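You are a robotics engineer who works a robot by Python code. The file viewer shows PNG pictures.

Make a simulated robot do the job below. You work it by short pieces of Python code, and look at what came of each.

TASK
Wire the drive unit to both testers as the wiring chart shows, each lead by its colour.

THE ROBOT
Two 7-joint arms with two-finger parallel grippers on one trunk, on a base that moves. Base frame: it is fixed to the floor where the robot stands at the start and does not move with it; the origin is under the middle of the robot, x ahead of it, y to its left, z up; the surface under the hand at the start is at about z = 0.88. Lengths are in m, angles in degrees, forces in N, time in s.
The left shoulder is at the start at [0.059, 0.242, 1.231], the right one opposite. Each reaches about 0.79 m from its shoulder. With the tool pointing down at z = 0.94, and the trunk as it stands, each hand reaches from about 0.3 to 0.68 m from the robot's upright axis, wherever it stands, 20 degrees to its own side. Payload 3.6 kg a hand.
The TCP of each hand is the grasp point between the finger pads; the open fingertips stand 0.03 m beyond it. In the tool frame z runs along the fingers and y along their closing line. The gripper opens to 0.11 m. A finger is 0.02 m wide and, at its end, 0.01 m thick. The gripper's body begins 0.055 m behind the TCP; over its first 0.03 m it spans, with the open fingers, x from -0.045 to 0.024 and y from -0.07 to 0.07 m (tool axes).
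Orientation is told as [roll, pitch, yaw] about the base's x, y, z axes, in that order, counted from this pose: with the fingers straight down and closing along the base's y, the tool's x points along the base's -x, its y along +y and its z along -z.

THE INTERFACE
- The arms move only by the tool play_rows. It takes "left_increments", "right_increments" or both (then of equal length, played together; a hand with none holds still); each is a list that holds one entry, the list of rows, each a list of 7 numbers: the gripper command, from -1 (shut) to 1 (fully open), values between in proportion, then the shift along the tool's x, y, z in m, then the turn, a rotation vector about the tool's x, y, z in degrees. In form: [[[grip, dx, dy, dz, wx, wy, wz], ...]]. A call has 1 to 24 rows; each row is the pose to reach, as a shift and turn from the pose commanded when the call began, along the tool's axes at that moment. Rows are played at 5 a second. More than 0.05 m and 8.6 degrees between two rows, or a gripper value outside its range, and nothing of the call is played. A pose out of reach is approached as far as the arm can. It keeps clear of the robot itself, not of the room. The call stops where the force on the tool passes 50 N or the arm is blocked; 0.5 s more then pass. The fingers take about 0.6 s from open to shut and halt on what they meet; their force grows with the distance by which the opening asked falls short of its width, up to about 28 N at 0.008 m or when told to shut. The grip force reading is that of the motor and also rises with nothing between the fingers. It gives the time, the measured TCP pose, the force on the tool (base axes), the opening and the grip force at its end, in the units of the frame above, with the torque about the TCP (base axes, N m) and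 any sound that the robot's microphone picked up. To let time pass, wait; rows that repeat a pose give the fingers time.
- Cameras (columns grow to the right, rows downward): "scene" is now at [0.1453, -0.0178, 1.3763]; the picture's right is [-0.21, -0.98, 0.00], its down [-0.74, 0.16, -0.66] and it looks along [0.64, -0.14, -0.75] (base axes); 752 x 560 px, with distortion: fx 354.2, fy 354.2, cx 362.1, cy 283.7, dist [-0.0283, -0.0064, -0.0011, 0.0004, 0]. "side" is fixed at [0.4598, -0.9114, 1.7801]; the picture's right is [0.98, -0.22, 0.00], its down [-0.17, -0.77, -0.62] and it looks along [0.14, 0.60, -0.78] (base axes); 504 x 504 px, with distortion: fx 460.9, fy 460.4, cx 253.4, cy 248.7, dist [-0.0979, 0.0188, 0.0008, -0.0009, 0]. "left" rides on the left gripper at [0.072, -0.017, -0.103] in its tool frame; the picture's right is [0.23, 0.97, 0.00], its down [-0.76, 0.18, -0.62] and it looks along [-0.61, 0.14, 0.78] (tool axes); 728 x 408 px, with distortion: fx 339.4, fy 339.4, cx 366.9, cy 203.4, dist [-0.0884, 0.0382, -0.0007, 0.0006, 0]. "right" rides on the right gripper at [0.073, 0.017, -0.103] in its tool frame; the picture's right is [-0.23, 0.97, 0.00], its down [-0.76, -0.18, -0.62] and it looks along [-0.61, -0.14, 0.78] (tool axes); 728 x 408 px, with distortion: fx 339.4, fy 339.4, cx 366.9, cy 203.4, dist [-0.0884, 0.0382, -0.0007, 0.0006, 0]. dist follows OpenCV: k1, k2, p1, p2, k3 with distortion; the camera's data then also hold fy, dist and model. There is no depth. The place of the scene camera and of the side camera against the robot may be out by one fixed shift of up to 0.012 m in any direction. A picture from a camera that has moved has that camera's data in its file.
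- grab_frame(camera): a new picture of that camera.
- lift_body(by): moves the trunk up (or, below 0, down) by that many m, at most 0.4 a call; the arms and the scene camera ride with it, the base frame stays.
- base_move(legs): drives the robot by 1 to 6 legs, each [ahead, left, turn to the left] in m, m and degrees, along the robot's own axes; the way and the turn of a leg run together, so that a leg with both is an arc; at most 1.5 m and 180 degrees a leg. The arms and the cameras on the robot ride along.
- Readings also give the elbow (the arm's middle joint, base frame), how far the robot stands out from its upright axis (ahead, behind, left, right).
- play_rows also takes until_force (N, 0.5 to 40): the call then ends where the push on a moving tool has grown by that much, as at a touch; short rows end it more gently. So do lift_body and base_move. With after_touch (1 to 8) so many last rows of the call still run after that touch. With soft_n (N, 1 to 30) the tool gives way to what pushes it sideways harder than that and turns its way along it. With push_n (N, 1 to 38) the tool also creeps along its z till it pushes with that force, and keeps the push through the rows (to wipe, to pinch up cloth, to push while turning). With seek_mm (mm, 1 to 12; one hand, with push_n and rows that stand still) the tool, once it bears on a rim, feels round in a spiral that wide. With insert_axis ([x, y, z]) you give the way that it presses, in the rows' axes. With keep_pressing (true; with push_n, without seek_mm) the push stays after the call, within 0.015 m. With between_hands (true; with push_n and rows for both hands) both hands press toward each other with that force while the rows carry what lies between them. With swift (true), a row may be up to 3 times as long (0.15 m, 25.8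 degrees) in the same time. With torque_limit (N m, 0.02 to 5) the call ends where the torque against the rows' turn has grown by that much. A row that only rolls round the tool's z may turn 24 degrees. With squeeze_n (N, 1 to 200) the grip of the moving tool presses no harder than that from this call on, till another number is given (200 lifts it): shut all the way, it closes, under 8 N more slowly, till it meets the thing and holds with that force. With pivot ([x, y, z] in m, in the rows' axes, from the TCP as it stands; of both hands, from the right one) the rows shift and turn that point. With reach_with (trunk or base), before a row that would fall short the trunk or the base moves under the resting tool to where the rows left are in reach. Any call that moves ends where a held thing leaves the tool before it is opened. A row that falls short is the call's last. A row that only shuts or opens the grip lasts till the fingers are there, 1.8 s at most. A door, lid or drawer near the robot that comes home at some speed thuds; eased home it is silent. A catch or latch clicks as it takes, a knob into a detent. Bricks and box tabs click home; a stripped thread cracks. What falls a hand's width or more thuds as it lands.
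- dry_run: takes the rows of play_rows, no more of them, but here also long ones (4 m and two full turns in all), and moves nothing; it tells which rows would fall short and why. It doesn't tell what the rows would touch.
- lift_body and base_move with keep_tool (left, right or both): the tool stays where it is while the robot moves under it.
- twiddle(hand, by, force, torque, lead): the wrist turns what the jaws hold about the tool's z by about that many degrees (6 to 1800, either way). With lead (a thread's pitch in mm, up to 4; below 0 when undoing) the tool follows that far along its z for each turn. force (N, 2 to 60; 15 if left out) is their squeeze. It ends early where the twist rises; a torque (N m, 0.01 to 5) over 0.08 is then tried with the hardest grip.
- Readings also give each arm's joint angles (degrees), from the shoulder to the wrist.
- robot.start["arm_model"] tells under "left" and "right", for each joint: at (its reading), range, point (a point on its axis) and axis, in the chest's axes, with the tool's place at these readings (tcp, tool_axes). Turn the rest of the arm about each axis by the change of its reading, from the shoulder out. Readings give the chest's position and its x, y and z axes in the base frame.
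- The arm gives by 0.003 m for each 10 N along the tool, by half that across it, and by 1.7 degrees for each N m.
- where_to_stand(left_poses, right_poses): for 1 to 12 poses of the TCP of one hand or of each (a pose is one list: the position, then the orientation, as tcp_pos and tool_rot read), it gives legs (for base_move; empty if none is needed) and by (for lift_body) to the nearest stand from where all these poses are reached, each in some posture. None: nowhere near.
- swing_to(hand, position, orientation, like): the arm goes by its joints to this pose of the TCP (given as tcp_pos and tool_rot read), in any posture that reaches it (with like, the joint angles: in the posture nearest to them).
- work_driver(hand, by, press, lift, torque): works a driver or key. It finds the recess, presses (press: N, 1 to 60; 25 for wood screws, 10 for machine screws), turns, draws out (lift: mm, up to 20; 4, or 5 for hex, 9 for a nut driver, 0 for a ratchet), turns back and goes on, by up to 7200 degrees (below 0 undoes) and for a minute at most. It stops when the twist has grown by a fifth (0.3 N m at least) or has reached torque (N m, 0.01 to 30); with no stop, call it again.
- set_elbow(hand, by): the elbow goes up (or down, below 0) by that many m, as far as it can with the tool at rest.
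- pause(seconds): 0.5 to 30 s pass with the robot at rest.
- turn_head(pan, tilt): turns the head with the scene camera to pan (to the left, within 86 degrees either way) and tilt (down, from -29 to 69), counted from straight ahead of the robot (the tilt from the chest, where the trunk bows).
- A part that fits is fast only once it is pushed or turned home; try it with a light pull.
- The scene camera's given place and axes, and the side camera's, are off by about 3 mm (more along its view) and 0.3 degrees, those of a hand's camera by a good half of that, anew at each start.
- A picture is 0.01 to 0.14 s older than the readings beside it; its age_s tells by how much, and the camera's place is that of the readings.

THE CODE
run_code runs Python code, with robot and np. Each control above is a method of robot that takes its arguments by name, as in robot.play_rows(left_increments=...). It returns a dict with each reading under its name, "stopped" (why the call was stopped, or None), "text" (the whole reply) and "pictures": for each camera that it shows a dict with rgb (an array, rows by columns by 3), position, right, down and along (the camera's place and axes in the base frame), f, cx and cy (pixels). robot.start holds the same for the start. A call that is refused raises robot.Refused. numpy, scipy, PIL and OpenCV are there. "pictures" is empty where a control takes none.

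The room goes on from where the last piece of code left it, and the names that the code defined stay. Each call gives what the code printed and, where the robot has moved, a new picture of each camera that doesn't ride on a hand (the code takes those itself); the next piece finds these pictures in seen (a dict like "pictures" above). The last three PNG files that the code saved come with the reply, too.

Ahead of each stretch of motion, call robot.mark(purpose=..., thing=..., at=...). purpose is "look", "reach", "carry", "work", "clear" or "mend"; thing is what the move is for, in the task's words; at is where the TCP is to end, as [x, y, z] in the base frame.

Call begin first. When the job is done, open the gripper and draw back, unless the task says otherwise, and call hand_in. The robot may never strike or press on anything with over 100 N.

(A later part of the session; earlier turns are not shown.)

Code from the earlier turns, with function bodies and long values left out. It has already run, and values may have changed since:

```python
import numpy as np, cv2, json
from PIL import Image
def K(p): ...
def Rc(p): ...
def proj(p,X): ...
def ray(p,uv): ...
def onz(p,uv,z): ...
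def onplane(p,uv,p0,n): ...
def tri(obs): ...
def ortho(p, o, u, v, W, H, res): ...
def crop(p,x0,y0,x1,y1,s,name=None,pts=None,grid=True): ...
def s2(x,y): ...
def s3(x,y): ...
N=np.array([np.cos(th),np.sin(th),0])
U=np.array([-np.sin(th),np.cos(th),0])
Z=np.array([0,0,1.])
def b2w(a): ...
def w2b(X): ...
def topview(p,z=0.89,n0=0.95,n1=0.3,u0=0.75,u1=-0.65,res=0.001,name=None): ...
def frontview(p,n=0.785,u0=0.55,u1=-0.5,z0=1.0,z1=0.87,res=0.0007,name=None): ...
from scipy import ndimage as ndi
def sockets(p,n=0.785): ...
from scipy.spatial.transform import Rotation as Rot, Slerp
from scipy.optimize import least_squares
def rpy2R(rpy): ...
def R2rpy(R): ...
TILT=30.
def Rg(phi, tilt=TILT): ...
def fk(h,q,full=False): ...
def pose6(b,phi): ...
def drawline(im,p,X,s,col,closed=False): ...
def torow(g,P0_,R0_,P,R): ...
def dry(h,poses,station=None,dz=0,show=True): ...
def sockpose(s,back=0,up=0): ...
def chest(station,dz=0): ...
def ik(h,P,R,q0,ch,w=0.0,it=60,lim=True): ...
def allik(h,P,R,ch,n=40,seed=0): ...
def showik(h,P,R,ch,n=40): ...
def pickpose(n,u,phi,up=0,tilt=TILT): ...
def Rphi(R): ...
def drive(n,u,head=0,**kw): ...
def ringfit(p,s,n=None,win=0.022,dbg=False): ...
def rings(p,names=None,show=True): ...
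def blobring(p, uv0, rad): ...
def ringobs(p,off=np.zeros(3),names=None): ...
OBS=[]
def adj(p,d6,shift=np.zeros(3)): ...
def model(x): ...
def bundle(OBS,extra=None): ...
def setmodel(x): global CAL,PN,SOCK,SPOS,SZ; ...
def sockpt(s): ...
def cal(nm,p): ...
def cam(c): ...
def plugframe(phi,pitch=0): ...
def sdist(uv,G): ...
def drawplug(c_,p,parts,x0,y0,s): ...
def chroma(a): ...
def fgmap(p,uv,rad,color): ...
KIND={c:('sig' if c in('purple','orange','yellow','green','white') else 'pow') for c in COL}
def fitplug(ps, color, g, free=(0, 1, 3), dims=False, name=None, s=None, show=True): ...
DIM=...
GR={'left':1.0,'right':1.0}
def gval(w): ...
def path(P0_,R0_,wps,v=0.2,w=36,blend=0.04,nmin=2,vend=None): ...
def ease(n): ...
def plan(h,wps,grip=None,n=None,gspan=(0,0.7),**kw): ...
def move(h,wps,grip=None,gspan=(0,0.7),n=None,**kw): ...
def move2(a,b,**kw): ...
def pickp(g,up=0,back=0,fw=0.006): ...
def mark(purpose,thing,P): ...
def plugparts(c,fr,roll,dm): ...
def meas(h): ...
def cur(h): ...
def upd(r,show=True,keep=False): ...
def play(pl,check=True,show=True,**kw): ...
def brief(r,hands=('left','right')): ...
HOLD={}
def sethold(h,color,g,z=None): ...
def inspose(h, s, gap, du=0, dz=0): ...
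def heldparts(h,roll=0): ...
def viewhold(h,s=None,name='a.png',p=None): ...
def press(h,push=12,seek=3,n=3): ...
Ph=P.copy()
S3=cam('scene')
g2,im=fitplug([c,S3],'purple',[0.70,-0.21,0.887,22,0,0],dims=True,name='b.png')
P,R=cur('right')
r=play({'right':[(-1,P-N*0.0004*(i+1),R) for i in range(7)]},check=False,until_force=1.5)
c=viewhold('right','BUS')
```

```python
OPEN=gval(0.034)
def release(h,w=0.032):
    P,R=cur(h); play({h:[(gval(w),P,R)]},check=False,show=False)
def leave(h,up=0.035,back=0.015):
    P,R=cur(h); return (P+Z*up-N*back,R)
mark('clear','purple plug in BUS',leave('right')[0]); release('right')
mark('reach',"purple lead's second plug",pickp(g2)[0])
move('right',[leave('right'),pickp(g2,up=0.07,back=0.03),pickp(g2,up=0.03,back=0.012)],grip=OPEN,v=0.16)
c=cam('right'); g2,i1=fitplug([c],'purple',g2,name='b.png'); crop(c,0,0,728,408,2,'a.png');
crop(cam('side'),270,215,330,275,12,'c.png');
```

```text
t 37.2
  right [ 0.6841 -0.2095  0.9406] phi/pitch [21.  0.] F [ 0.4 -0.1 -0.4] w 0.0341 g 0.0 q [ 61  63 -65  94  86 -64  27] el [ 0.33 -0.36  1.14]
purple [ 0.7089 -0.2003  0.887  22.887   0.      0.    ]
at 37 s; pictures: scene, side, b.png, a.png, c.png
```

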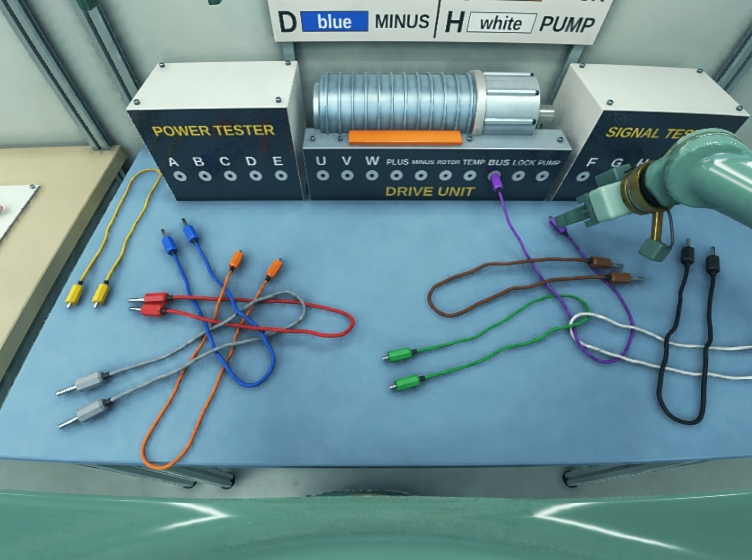

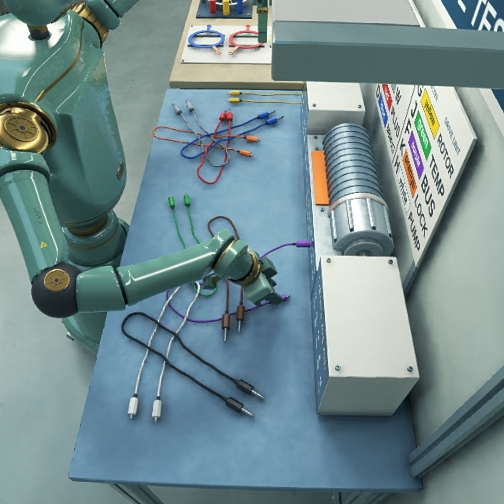

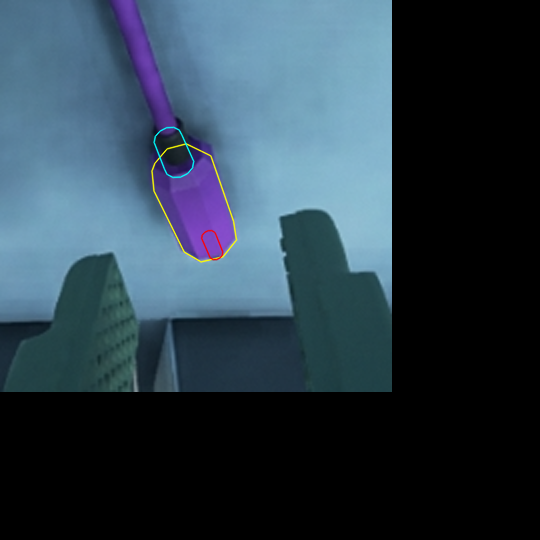

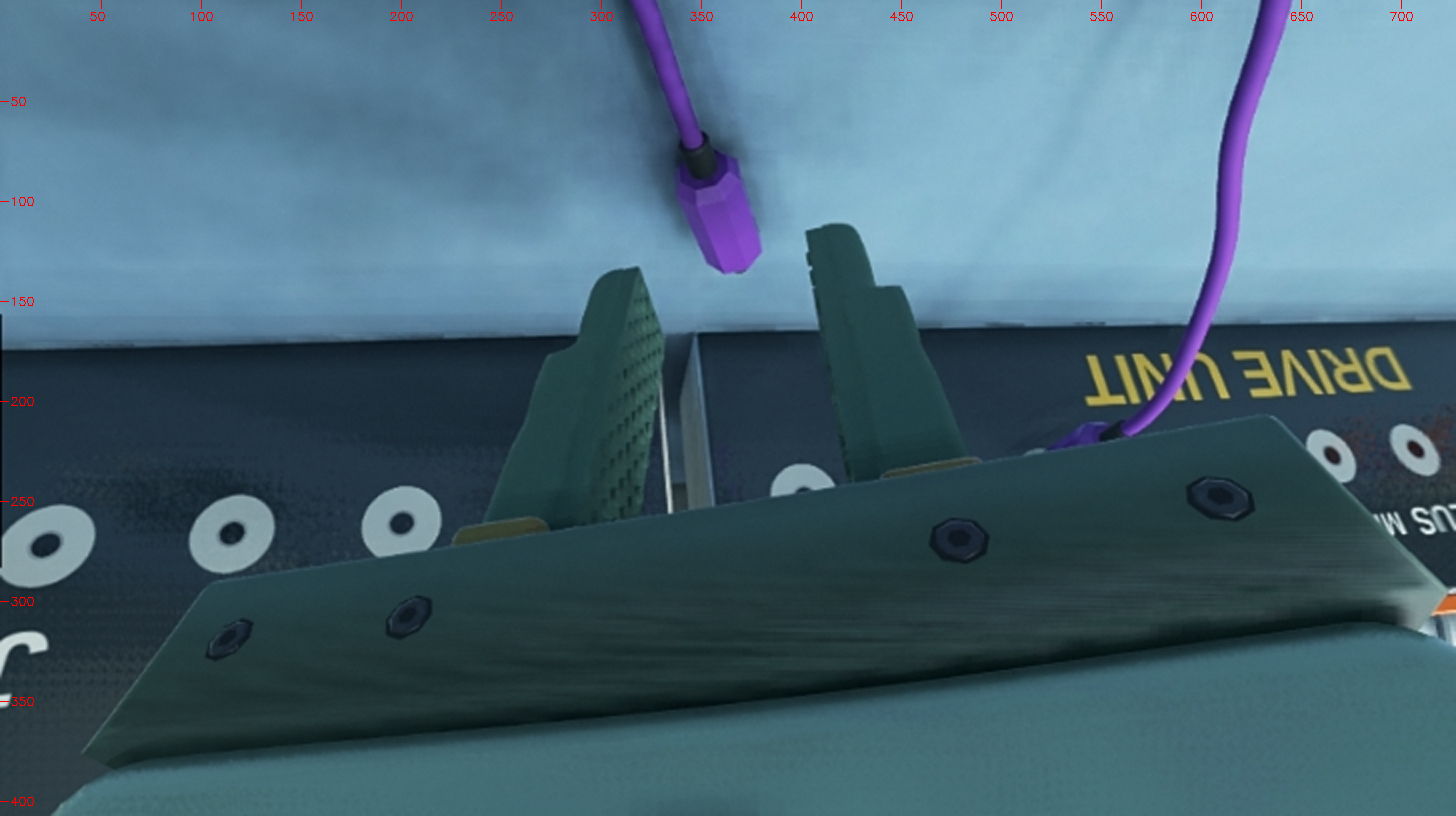

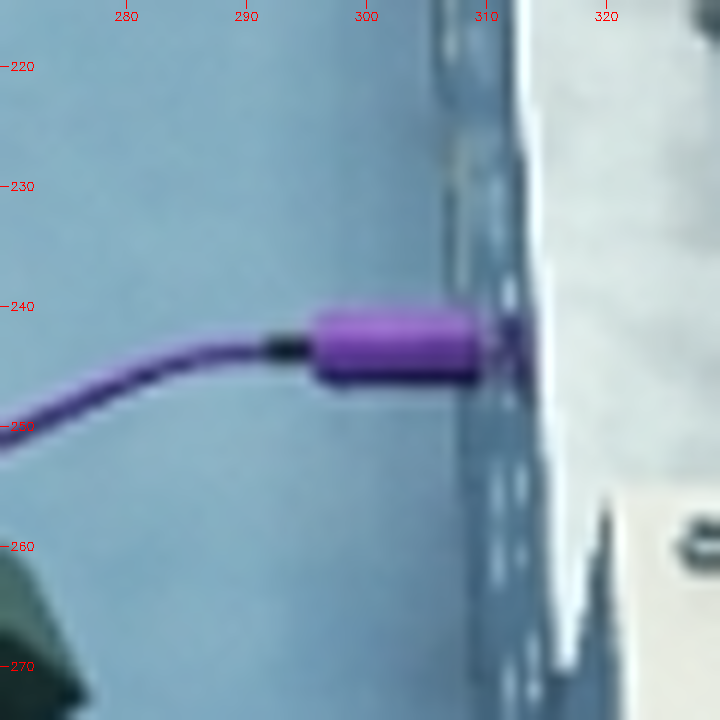

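```python
def grasp(h,color,g,fw=0.006,dz=0.0):
    move(h,[pickp(g,up=0.012+dz,fw=fw),pickp(g,up=dz,fw=fw)],v=0.08,blend=0.01,show=False)
    P,R=cur(h); w0=(GR[h]+1)*0.055; wp=DIM[KIND[color]]['r']*1.85
    r=play({h:[(gval((w0+wp)/2),P,R),(-1,P,R),(-1,P,R)]},check=False)
    sethold(h,color,g); return r
g2=np.array([0.708,-0.2002,0.887,21.5,0,0])
r=grasp('right','purple',g2)
assert 0.012<r['right_gripper_width']<0.017
P,R=cur('right'); tg=inspose('right','F',0.006)
mark('carry','purple lead to F',tg[0])
move('right',[(P+Z*0.04,R),inspose('right','F',0.025),tg],v=0.13,blend=0.03)
c=viewhold('right','F'); crop(c,0,0,728,408,2,'b.png'); o=ringobs(c); print(o.keys()); OBS.append(('right',c['raw'],o))
```

```text
t 39.9
  right [ 0.6963 -0.2038  0.911 ] phi/pitch [21.6 -0.2] F [-0.1 -0.9  0.6] w 0.0139 g 27.9 q [ 59  58 -66  88  85 -61  23] el [ 0.34 -0.35  1.13]
hold fwd/up 0.0122 -0.0238
t 41.8
  right [ 0.7341 -0.2444  0.966 ] phi/pitch [0.4 0.2] F [ 0.1 -0.5 -0.4] w 0.0139 g 28.0 q [ 67  56 -64  83  81 -72  47] el [ 0.37 -0.34  1.14]
dict_keys(['LOCK', 'PUMP', 'H', 'J', 'K'])
at 42 s; pictures: scene, side, a.png, b.png
```

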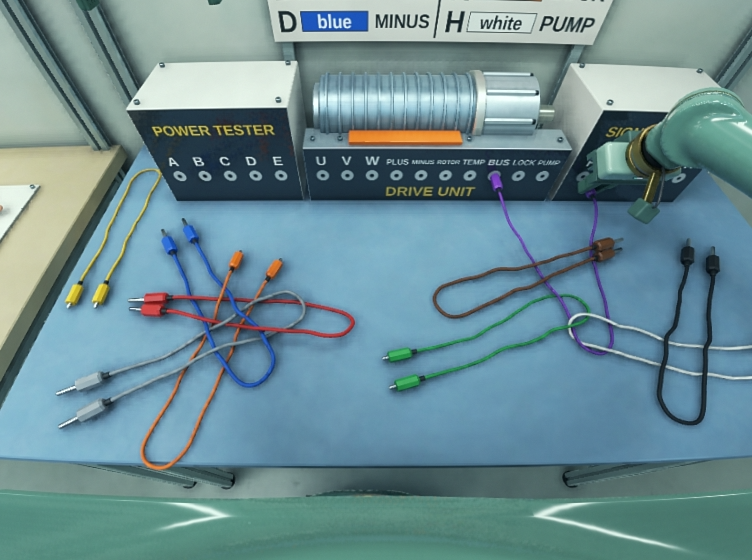

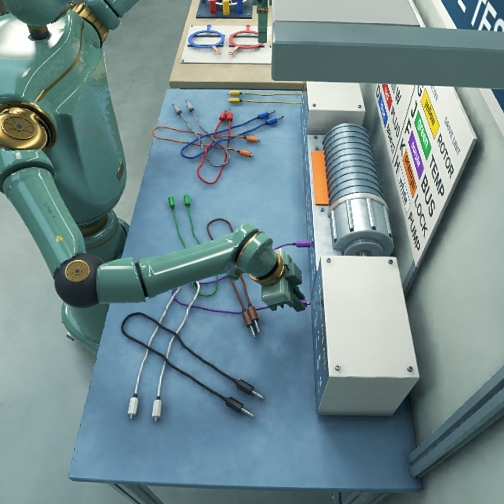

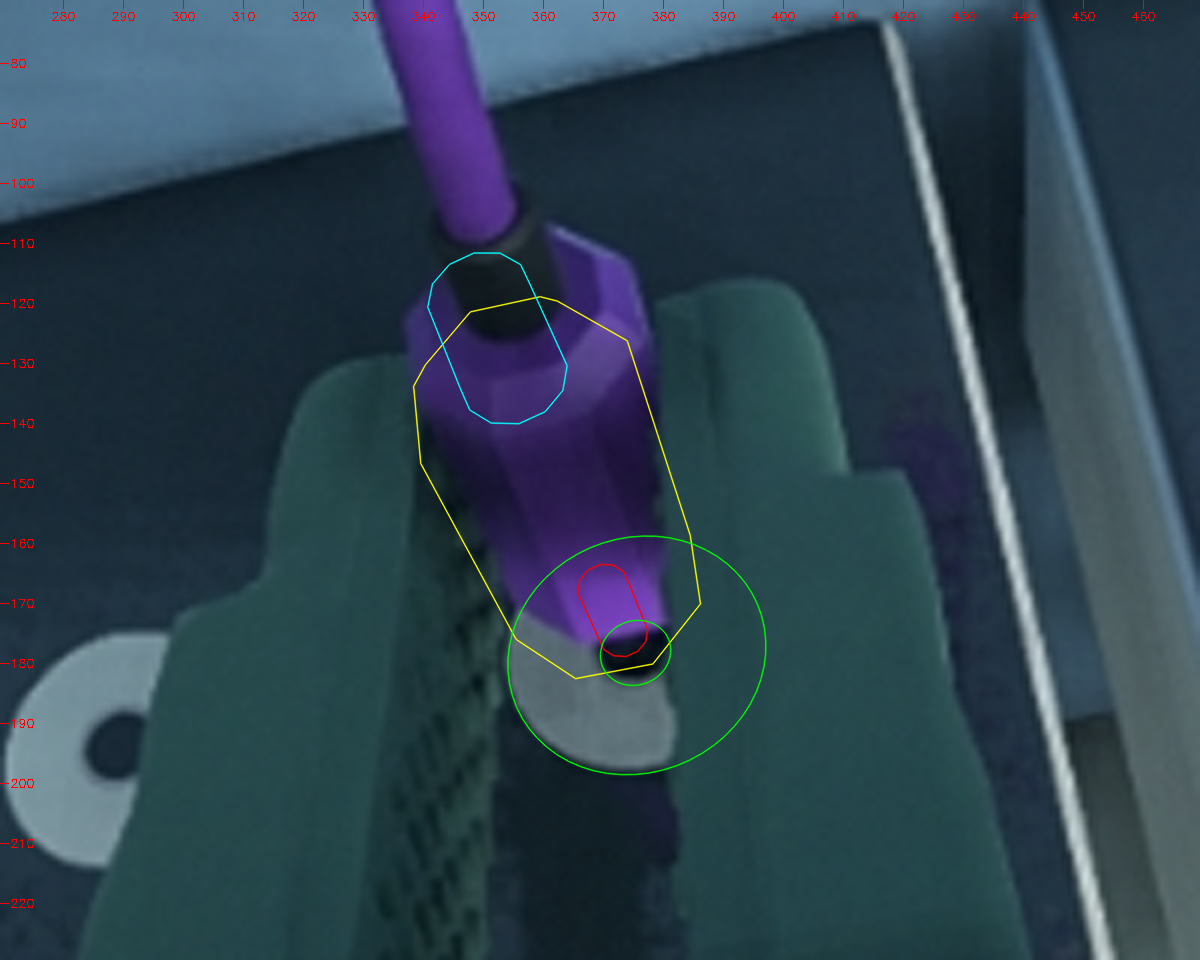

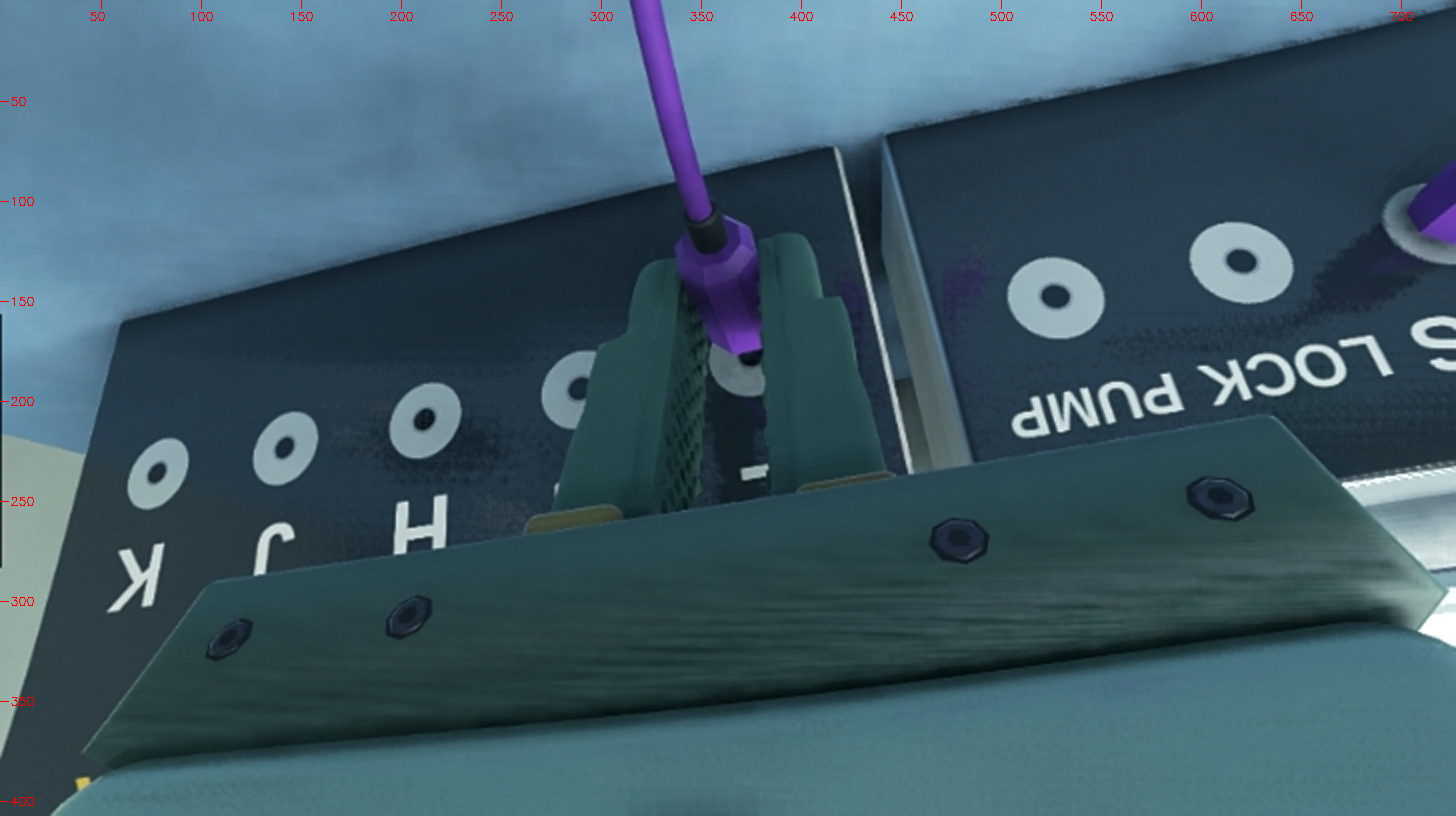

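```python
TC={}
for h,pc in (('right',[0.073,0.017,-0.103]),('left',[0.072,-0.017,-0.103])):
    p=robot.start['pictures'][h]; Rt=rpy2R(robot.start[h+'_tool_rot']); TC[h]=(np.array(pc),Rc(p)@Rt)   # cam rows in tool axes
    print(h,Rt.T@(p['position']-robot.start[h+'_tcp_pos']),TC[h][1])
def camtool(h,p):
    p=p.get('raw',p); pc,M=TC[h]; R=Rc(p).T@M; return p['position']-R@pc,R
Pc,Rc_=camtool('right',c); print('from camera',w2b(Pc),Rphi(Rc_),'reading',w2b(meas('right')[0]),'cmd',w2b(cur('right')[0]))
for nm,p,o in OBS:
    if nm=='right':
        Pc,Rc_=camtool('right',p); print(w2b(Pc),np.round(Rphi(Rc_),2))
X=bundle(OBS)
```

```text
right [ 0.0727  0.018  -0.1015] [[-0.2259  0.9741  0.001 ]
 [-0.7609 -0.1758 -0.6246]
 [-0.6082 -0.1419  0.781 ]]
left [ 0.0726 -0.017  -0.1034] [[ 0.2272  0.9738  0.0013]
 [-0.762   0.1786 -0.6225]
 [-0.6064  0.1404  0.7826]]
from camera [ 0.734  -0.2441  0.9641] (np.float64(0.3695208892599684), np.float64(0.005113301925305541)) reading [ 0.7341 -0.2444  0.966 ] cmd [ 0.7343 -0.2441  0.9649]
[ 0.3393 -0.0773  1.3201] [ 14.4 -30.1]
[ 0.5783 -0.171   1.0695] [ 0.15 -0.31]
[ 0.6442 -0.162   0.9459] [ 4.95 -0.21]
[ 0.7263 -0.0811  0.9667] [0.13 0.01]
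[ 0.734  -0.2441  0.9641] [0.37 0.01]
panel [ 0.7752 -0.0103  0.941   0.032   0.0439  0.0458  0.3638  0.3642] 
 sd [0.0019 0.0015 0.0016 0.0019 0.0001 0.0001 0.0005 0.0004]
L [ 0.0019 -0.0021 -0.0021 -0.0021 -0.0001  0.0071] 
R [ 0.0025 -0.0001  0.0049  0.0017 -0.0058  0.0047] 
S [ 0.0063  0.0035 -0.0004  0.0057  0.0053  0.0062] [-0.0012  0.0107 -0.0029] rms 0.7593296193326275
at 42 s; pictures: none, as the robot has not moved
```

```python
def bundle(OBS,show=True):
    nO=len(OBS); x0=np.r_[0.7766,0,0.941,0.029,0.044,0.046,0.365,0.365,np.zeros(21+6*nO)]
    def f(x,det=False):
        M=model(x); r=[]; cal_={'left':x[8:14],'right':x[14:20],'scene':x[20:26]}
        for j,(nm,p,o) in enumerate(OBS):
            if not o: continue
            q=adj(p,cal_[nm]+x[29+6*j:35+6*j],x[26:29] if nm=='scene' else np.zeros(3))
            e=proj(q,b2w([M[s] for s in o]))-np.array(list(o.values())); r+=list((e/0.25).ravel())
            if det: print(nm,len(o),'rms %.2f'%np.sqrt((e**2).mean()),np.round(x[29+6*j:32+6*j]*1000,1),np.round(np.degrees(x[32+6*j:35+6*j]),2))
        for k,(sp,sr) in zip((8,14,20),((0.0017,0.17),(0.0017,0.17),(0.003,0.3))):
            r+=list(x[k:k+3]/sp)+list(x[k+3:k+6]/np.radians(sr))
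        r+=list(x[26:29]/0.007)+list((x[29:].reshape(-1,6)/np.r_[[0.0007]*3,[np.radians(0.12)]*3]).ravel())
        return np.array(r)
    s=least_squares(f,x0,x_scale=0.001); cov=np.linalg.inv(s.jac.T@s.jac)
    if show: f(s.x,True)
    print('panel',s.x[:8],'\n sd',np.sqrt(np.diag(cov))[:8]); print('L',s.x[8:14],'\nR',s.x[14:20],'\nS',s.x[20:26],w2b(s.x[26:29]),'rms',np.sqrt(np.mean(s.fun**2)))
    return s.x
X2=bundle(OBS)
```

```text
right 5 rms 0.04 [ 0.1 -0.1  0.1] [-0.04 -0.04 -0.  ]
right 8 rms 0.05 [ 0.2  0.  -0. ] [ 0.02  0.07 -0.  ]
left 9 rms 0.04 [ 0.1  0.  -0.4] [-0.01  0.04 -0.01]
left 12 rms 0.05 [-0.1 -0.1  0. ] [-0.04  0.03  0.04]
scene 20 rms 0.05 [ 0.   0.1 -0.2] [ 0.03  0.   -0.  ]
scene 20 rms 0.06 [-0.  -0.   0.5] [-0.03  0.02 -0.  ]
scene 17 rms 0.06 [-0.   0.  -0.3] [ 0.02 -0.02  0.02]
right 2 rms 0.02 [ 0.   0.3 -0.4] [0.05 0.   0.01]
right 6 rms 0.07 [-0.4 -0.6  1.2] [-0.04  0.03  0.04]
right 5 rms 0.07 [ 0.2  0.4 -0.3] [ 0.02 -0.05 -0.  ]
panel [ 0.7743 -0.0025  0.9412  0.0291  0.0439  0.0459  0.3641  0.3644] 
 sd [0.0014 0.0017 0.0014 0.0013 0.0001 0.0001 0.0009 0.0009]
L [ 0.0001 -0.0008 -0.0023 -0.0016  0.0024  0.001 ] 
R [ 0.001  -0.      0.0029  0.0005  0.0003  0.0018] 
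S [0.0004 0.0021 0.0003 0.0029 0.     0.0014] [-0.0045  0.0058 -0.0045] rms 0.30786063546633735
at 42 s; pictures: none, as the robot has not moved
```

```python
X=X2; setmodel(X)
DIM['sig'].update(L=0.030,r=0.0077,ch=0.003,k=0.78,rb=0.0031,Lb=0.009,rp=0.0017,Lp=0.0095); DIM['pow'].update(k=0.78)
def edges(p,c,fr,dm,held=False,roll=0):
    # visible model edges as 3D segments
    d,l,w=fr; a=np.radians(roll+22.5+45*np.arange(8)); oc=np.outer(np.cos(a),l)+np.outer(np.sin(a),w); Lh=dm['L']/2
    A=c+d*Lh+oc*dm['r']; B=c-d*(Lh-dm['ch'])+oc*dm['r']; Cc=c-d*Lh+oc*dm['r']*dm['k']; eye=p['position']
    nn=oc+np.roll(oc,-1,0); nn/=np.linalg.norm(nn,axis=1)[:,None]
    vs=[(eye-B[i])@nn[i]>0 for i in range(8)]
    sl=dm['r']*(1-dm['k'])*0.924/dm['ch']; vc=[(eye-B[i])@(nn[i]-d*sl)>0 for i in range(8)]
    vr=(eye-Cc[0])@(-d)>0; vf=(eye-A[0])@d>0; S_=[]
    for i in range(8):
        j=(i+1)%8
        if vs[i]!=vf and not(held and abs(nn[i]@l)>0.9): S_.append((A[i],A[j],1.5 if held else 1.))
        if vs[i]!=vc[i]: S_.append((B[i],B[j],1.))
        elif vs[i]: S_.append((B[i],B[j],0.4))
        if vc[i]!=vr: S_.append((Cc[i],Cc[j],1.))
        elif vc[i]: S_.append((Cc[i],Cc[j],0.5))
        if vs[i]!=vs[i-1] and not held: S_.append((A[i],B[i],1.))
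        if vc[i]!=vc[i-1]: S_.append((B[i],Cc[i],1.))
    v=eye-c; v=v-d*(v@d); v/=np.linalg.norm(v); s=np.cross(d,v)
    b0=c-d*Lh; b1=b0-d*dm['Lb']
    for sg in(1,-1): S_.append((b0+s*sg*dm['rb'],b1+s*sg*dm['rb'],0.7))
    aa=np.linspace(0,np.pi,7); arc=np.outer(np.cos(aa),s)+np.outer(np.sin(aa),v)
    for i in range(6): S_.append((b0+arc[i]*dm['rb'],b0+arc[i+1]*dm['rb'],1.))
    t0=c+d*Lh; rp=dm['rp']; t1=t0+d*(dm['Lp']-rp); ve=(eye-t1)/np.linalg.norm(eye-t1); e2=d-ve*(d@ve); e2/=np.linalg.norm(e2)
    hid=dm['r']*max(0,-(ve@d))/max(ve@v,0.05)
    if hid<dm['Lp']-rp:
        for sg in(1,-1): S_.append((t0+d*hid+s*sg*rp,t1+s*sg*rp,1.))
        arc=np.outer(np.cos(aa),s)+np.outer(np.sin(aa),e2)
        for i in range(6): S_.append((t1+arc[i]*rp,t1+arc[i+1]*rp,1.5))
    return S_
class EdgeImg:
    def __init__(s,p,sig):
        im=np.sqrt(p['rgb'].astype(np.float32)+6); s.p=p
        s.gx=[ndi.gaussian_filter(im[...,k],sig,order=(0,1)) for k in range(3)]; s.gy=[ndi.gaussian_filter(im[...,k],sig,order=(1,0)) for k in range(3)]; s.sig=sig
    def score(s,S_):
        a=proj(s.p,np.array([e[0] for e in S_])); b=proj(s.p,np.array([e[1] for e in S_])); w=np.array([e[2] for e in S_])
        t=np.linspace(0.1,0.9,7); pts=a[:,None]+(b-a)[:,None]*t[None,:,None]; ln=np.linalg.norm(b-a,axis=1)+1e-6; n=(b-a)[:,::-1]*[1,-1]/ln[:,None]
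        co=[pts[...,1].ravel(),pts[...,0].ravel()]; g2=0
        for k in range(3):
            g2=g2+(ndi.map_coordinates(s.gx[k],co,order=1).reshape(len(a),-1)*n[:,0:1]+ndi.map_coordinates(s.gy[k],co,order=1).reshape(len(a),-1)*n[:,1:2])**2
        g=(g2*s.sig**2+1e-3)**0.25
        return (g.mean(1)*w*ln).sum()/(w*ln).sum()
def drawedges(c_,p,S_,x0,y0,s,col=(255,255,0)):
    for a,b,w in S_:
        uv=np.round(((proj(p,[a,b])-[x0,y0]+.5)*s-.5)*8).astype(int); cv2.line(c_,tuple(map(int,uv[0])),tuple(map(int,uv[1])),col,1,cv2.LINE_AA,3)
from scipy.optimize import minimize
def edgeopt(ps,build,nx,prior=None,sigs=(2.5,1.3,0.8),starts=None):
    best=None; E={s:[EdgeImg(p,s) for p in ps] for s in sigs}
    for x in (starts if starts is not None else [np.zeros(nx)]):
        x=np.array(x,float)
        for s in sigs:
            f=lambda x:-sum(e.score(build(e.p,x)) for e in E[s])/len(ps)+(prior(x) if prior else 0)
            r=minimize(f,x,method='Nelder-Mead',options=dict(initial_simplex=np.vstack([x,x+np.eye(nx)*s*0.4]),xatol=0.03,fatol=1e-4,maxfev=120*nx)); x=r.x
        if best is None or r.fun<best[0]: best=(r.fun,x)
    return best[1],-best[0]
pa=cal('right',OBS[8][1]); 
def build(p,x):
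    dm=dict(DIM['sig']); dm['L']+=x[3]*.001; dm['r']+=x[4]*.0003; dm['Lp']+=x[5]*.001; dm['rb']+=x[6]*.0003; dm['rp']+=x[7]*.0003; dm['ch']+=x[8]*.0005
    build.dm=dm
    return edges(p,b2w([0.7015+x[0]*.001,-0.2005+x[1]*.001,0.8871]),plugframe(19+x[2]*2),dm,roll=x[9]*8)
g0,_=fitplug([pa],'purple',[0.70,-0.2,0.887,19,0,0])
x,sc=edgeopt([pa],build,10,starts=[np.r_[(g0[0]-.7015)*1000,(g0[1]+.2005)*1000,(g0[3]-19)/2,np.zeros(7)]]); S_=build(pa,x); print(x,sc,build.dm)
c_=crop(pa,0,0,160,110,8); drawedges(c_,pa,S_,0,0,8); Image.fromarray(c_).save('a.png')
```

```text
purple [ 0.7016 -0.2031  0.887  24.0008  0.      0.    ] 
[ 0.5405 -1.9495  1.1502 -0.5714  0.6796  0.6628 -1.1224  1.7447 -1.1742  3.9892] 0.8236178981611734 {'L': np.float64(0.02942864730155574), 'r': np.float64(0.007903865207438772), 'ch': np.float64(0.0024129110936531558), 'rb': np.float64(0.002763266715494615), 'Lb': 0.009, 'rp': np.float64(0.0022234171797360256), 'Lp': np.float64(0.010162800285889593), 'k': 0.78}
at 42 s; pictures: a.png
```

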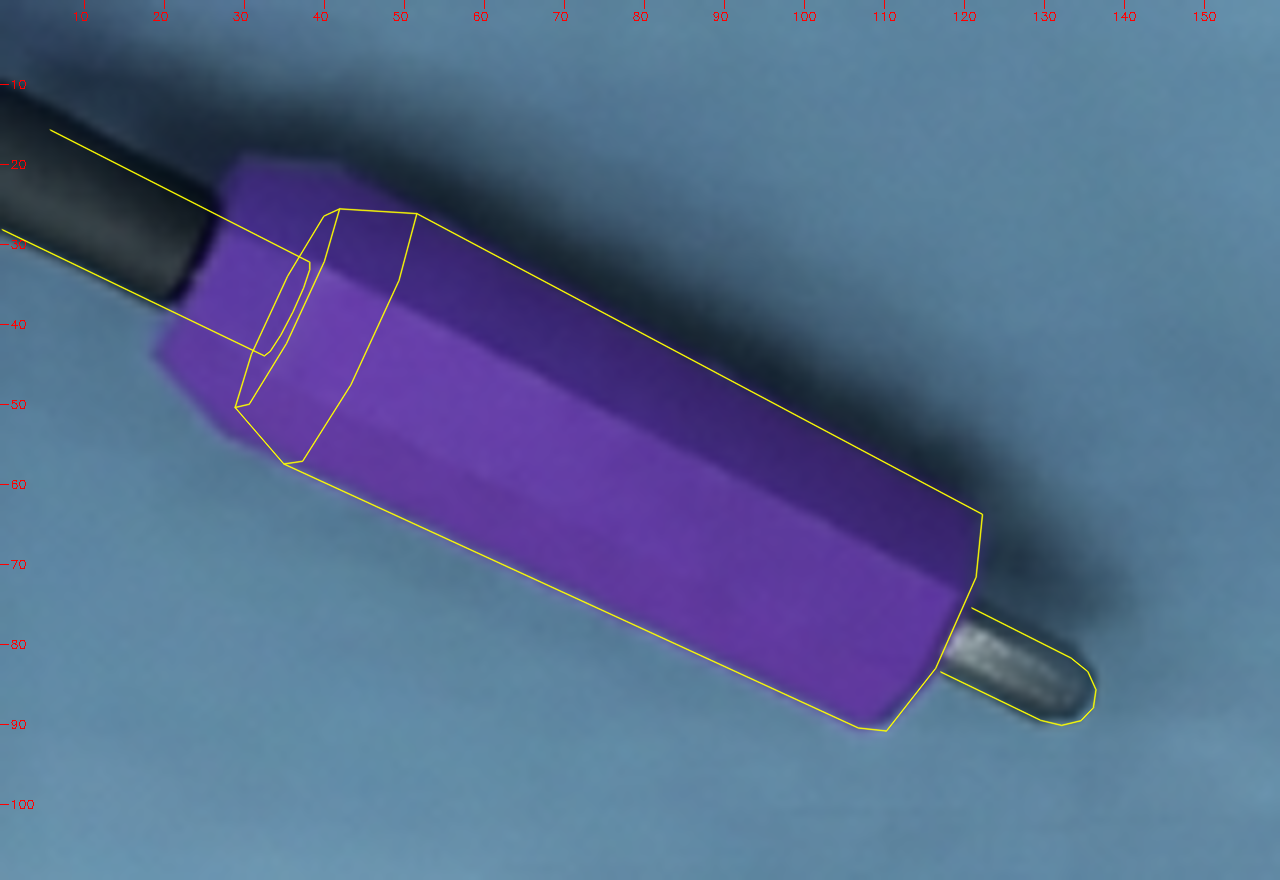

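```python
x1=x.copy(); x1[3]=2.5; x1[0]-=1.4; x1[1]-=0.5; x1[6]=0; x1[8]=0; x1[9]=-1.6
x,sc=edgeopt([pa],build,10,starts=[x1],sigs=(1.3,0.8)); S_=build(pa,x); print(x,sc,build.dm)
c_=crop(pa,0,0,160,110,6); drawedges(c_,pa,S_,0,0,6); Image.fromarray(c_).save('a.png')
DIM['sig'].update(L=0.032,r=0.0077,rp=0.002,Lp=0.010,rb=0.003,ch=0.003)
Y0={'right':0.,'left':0.}
def vtool(h,p):
    pc,M=TC[h]; R=Rc(p).T@M; return p['position']-R@pc,R
def heldframe(P,R,ct,pitch,yaw=0):
    a=np.radians(TILT-pitch); d=R@np.array([-np.cos(a),0,np.sin(a)]); l=R[:,1]; y=np.radians(yaw); d,l=d*np.cos(y)+l*np.sin(y),l*np.cos(y)-d*np.sin(y)
    return P+R@ct,(d,l,np.cross(d,l))
FW=np.array([-np.cos(np.radians(TILT)),0,np.sin(np.radians(TILT))]); UP=np.array([-np.sin(np.radians(TILT)),0,-np.cos(np.radians(TILT))]); LT=np.array([0,1.,0])
def fithold(h,p,H=None,sp=2.5,sy=0.7,sz=1.2,sx=2.5):
    H=H or HOLD[h]; P,R=vtool(h,p); dm=DIM[H['kind']]; c0=H['c'].copy(); c0[1]=Y0[h]
    def build(p,x): return edges(p,*heldframe(P,R,c0+(FW*x[0]+UP*x[1]+LT*x[2])*.001,H['pitch']+x[3]*2,x[4]*2),dm,held=True)
    pr=lambda x:0.004*((x[0]/sx)**2+(x[1]/sz)**2+(x[2]/sy)**2+(x[3]*2/sp)**2+(x[4]*2/1.0)**2)
    x,sc=edgeopt([p],build,5,pr,starts=[np.zeros(5),[-2,-1,0,0,0],[2,1,0,0,0]])
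    ct=c0+(FW*x[0]+UP*x[1]+LT*x[2])*.001
    print('held: fwd %.4f up %.4f lat %.4f pitch %.1f yaw %.1f score %.2f'%(ct@FW,ct@UP,ct[1],H['pitch']+x[3]*2,x[4]*2,sc))
    return dict(H,c=ct,pitch=H['pitch']+x[3]*2,yaw=x[4]*2)
def ringfix(h,p):
    o=ringobs(p); 
    if len(o)==0: print('no rings'); return p
    def f(x):
        q=adj(p,x*np.r_[[.001]*3,[np.radians(.15)]*3]); e=(proj(q,np.array([sockpt(s) for s in o]))-np.array(list(o.values()))).ravel()/0.25
        return np.r_[e,x]
    s=least_squares(f,np.zeros(6),loss='soft_l1'); q=adj(p,s.x*np.r_[[.001]*3,[np.radians(.15)]*3])
    print('rings',list(o),'shift',np.round(w2b(q['position']-p['position'])*1000,1),'res %.2f'%np.abs(s.fun[:-6]*.25).max()); return q
def align(h,s,p=None,name='a.png',H=None,**kw):
    p=ringfix(h,p or cam(h)); H=fithold(h,p,H,**kw); P,R=vtool(h,p); dm=DIM[H['kind']]
    c_,fr=heldframe(P,R,H['c'],H['pitch'],H['yaw']); tip=w2b(c_+fr[0]*(dm['L']/2+dm['Lp'])); e=SPOS[s]-tip
    db=w2b(fr[0]); ang=(np.degrees(np.arctan2(db[1],db[0])),np.degrees(np.arcsin(db[2])))
    print('socket - tip [gap,u,z] mm',np.round(e*1000,1),'plug yaw/pitch',np.round(ang,1))
    x0,y0=(270,70); im=crop(p,x0,y0,x0+200,y0+160,5); drawedges(im,p,edges(p,c_,fr,dm,True),x0,y0,5)
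    a=np.linspace(0,2*np.pi,60)
    for r_ in(0.011,0.003):
        uv=(proj(p,sockpt(s)+r_*(np.outer(np.cos(a),U)+np.outer(np.sin(a),Z)))-[x0,y0]+.5)*5-.5
        cv2.polylines(im,[np.round(uv*8).astype(np.int32).reshape(-1,1,2)],True,(0,255,0),1,cv2.LINE_AA,3)
    Image.fromarray(im).save(name)
    return dict(e=e,ang=ang,H=H,tip=b2w(tip),P=P,R=R,d=fr[0],p=p)
A0=align('right','BUS',pa,'b.png'); A=align('right','F',name='c.png')
```

```text
[-1.1629 -2.3983  0.3708  2.7896  0.4993  0.6395  0.8727  0.9358 -0.2878 -1.7383] 0.9640682367977481 {'L': np.float64(0.032789610954893286), 'r': np.float64(0.00784978632468231), 'ch': np.float64(0.0028561107728159087), 'rb': np.float64(0.0033618062823259605), 'Lb': 0.009, 'rp': np.float64(0.0019807488545849875), 'Lp': np.float64(0.010139549697727446), 'k': 0.78}
rings ['MINUS', 'ROTOR', 'TEMP', 'PUMP', 'F', 'G'] shift [ 0.8 -0.4 -1.1] res 0.18
held: fwd 0.0087 up -0.0238 lat -0.0004 pitch 2.3 yaw -0.7 score 0.85
socket - tip [gap,u,z] mm [10.   0.8 -0.5] plug yaw/pitch [-0.5  2.2]
rings ['LOCK', 'PUMP', 'H', 'J', 'K'] shift [-0.2  0.2  0.5] res 0.16
held: fwd 0.0067 up -0.0236 lat -0.0002 pitch 2.8 yaw -0.6 score 0.85
socket - tip [gap,u,z] mm [ 5.8 -0.5  0.2] plug yaw/pitch [-0.1  2.8]
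at 43 s; pictures: a.png, b.png, c.png
```

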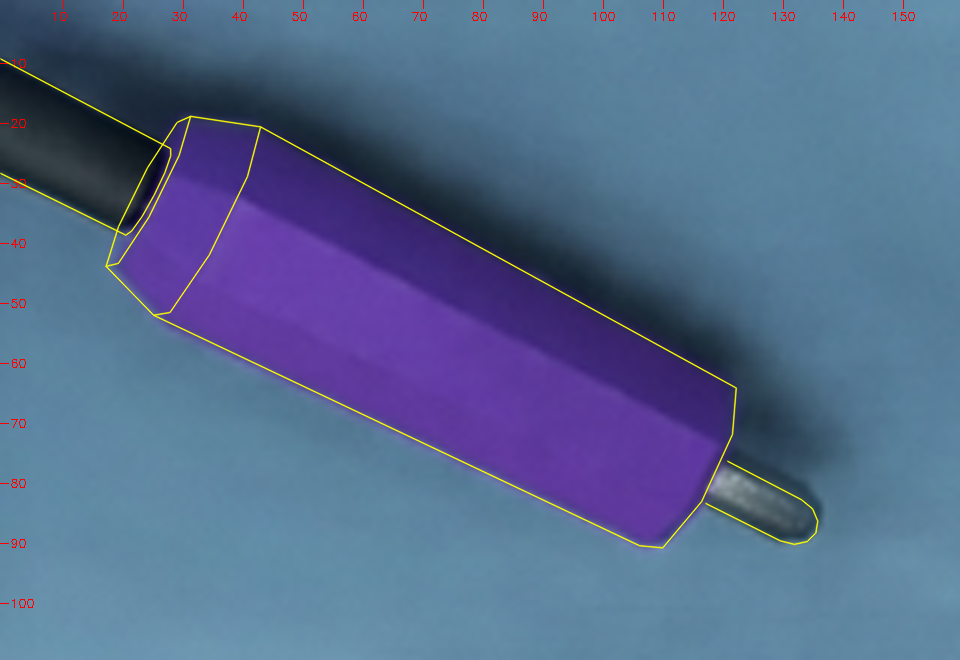

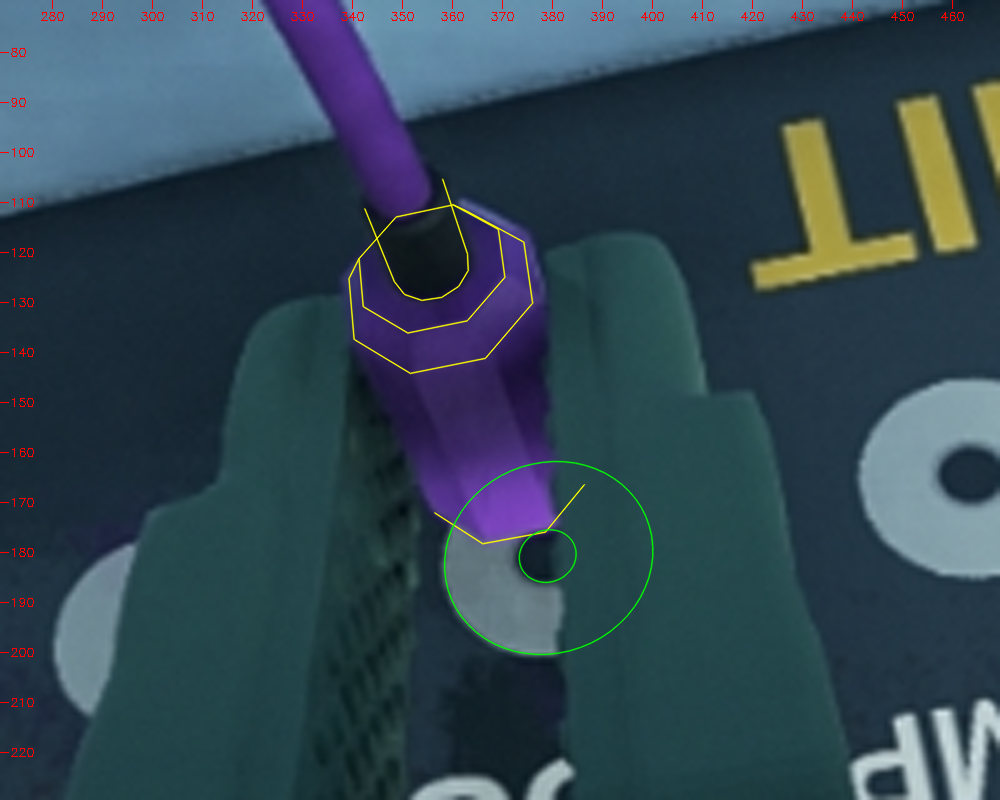

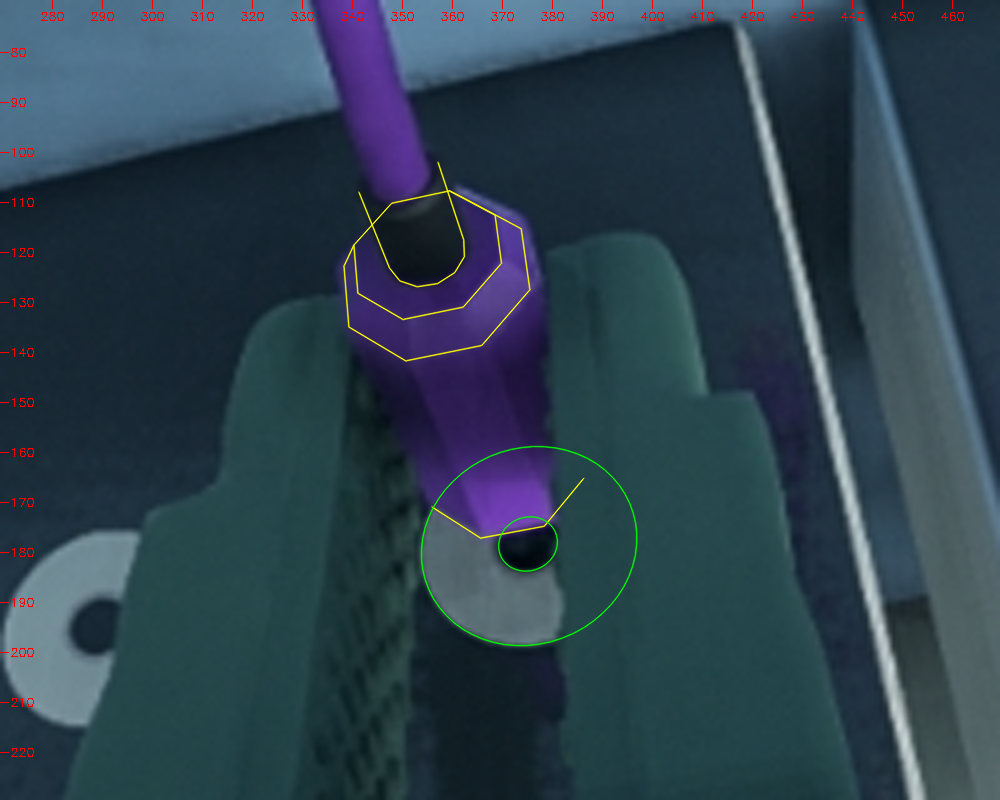

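```python
DIM['sig'].update(L=0.033,r=0.0081,rb=0.0034)
A=align('right','F',name='c.png')
def corr(h,A,rot=True):
    # commanded pose that puts the tip on the socket's axis at the present gap
    P,R=cur(h); tip=P+R@(A['R'].T@(A['tip']-A['P']))
    Q=np.eye(3)
    if rot: Q=Rot.from_rotvec(Z*np.radians(0.14-A['ang'][0])+U*np.radians(A['ang'][1])).as_matrix()
    return tip+U*A['e'][1]+Z*A['e'][2]+Q@(P-tip),Q@R
def depth(h,A,P0_):
    P,R=meas(h); tip=P+R@(A['R'].T@(A['tip']-A['P'])); return (tip-P0_)@N-A['e'][0]
def tipnow(h,A):
    P,R=meas(h); return P+R@(A['R'].T@(A['tip']-A['P']))
P,R=corr('right',A,rot=False); T0=tipnow('right',A); gap=A['e'][0]
mark('work','purple plug into F',P+N*(gap+0.010))
r=play({'right':[(-1,P+N*s,R) for s in np.arange(0.002,gap+0.014,0.002)]},until_force=4)
print('depth',depth('right',A,T0))
P,R=cur('right')
r=play({'right':[(-1,P+N*s,R) for s in np.arange(0.0015,0.016,0.0015)]},until_force=15)
print('depth',depth('right',A,T0)); B=align('right','F',H=A['H'])
```

```text
rings ['LOCK', 'PUMP', 'H', 'J', 'K'] shift [-0.2  0.2  0.5] res 0.16
held: fwd 0.0076 up -0.0245 lat -0.0000 pitch 2.1 yaw -0.2 score 0.88
socket - tip [gap,u,z] mm [ 4.4 -0.8  1.4] plug yaw/pitch [0.2 2.1]
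t 44.5
  right [ 0.7446 -0.2447  0.9656] phi/pitch [ 0.5 -0.1] F [ 1.  -0.4 -1.8] w 0.0139 g 28.2 q [ 68  54 -64  80  82 -72  45] el [ 0.37 -0.33  1.14]
  > stopped in row 7 (right hand): the force on the tool changed by as much as was asked; the commanded pose now lies on the row's line, as far along as the tool got
depth 0.005915423321002778
t 46.9
  right [ 0.7508 -0.2449  0.9656] phi/pitch [ 0.3 -0.3] F [-5.6 -0.4 -0.7] w 0.0139 g 27.9 q [ 68  53 -64  78  82 -73  44] el [ 0.38 -0.32  1.14]
  > heard: snap
  > stopped in row 10 (right hand): the force on the tool changed by as much as was asked; the commanded pose now lies on the row's line, as far along as the tool got
depth 0.012068707244748091
rings ['LOCK', 'PUMP', 'G', 'H', 'J', 'K'] shift [ 0.1  0.3 -1. ] res 0.51
held: fwd 0.0076 up -0.0246 lat -0.0002 pitch 1.3 yaw -0.3 score 0.86
socket - tip [gap,u,z] mm [-11.8   0.1   1.3] plug yaw/pitch [-0.2  0.7]
at 47 s; pictures: scene, side, c.png, a.png
```

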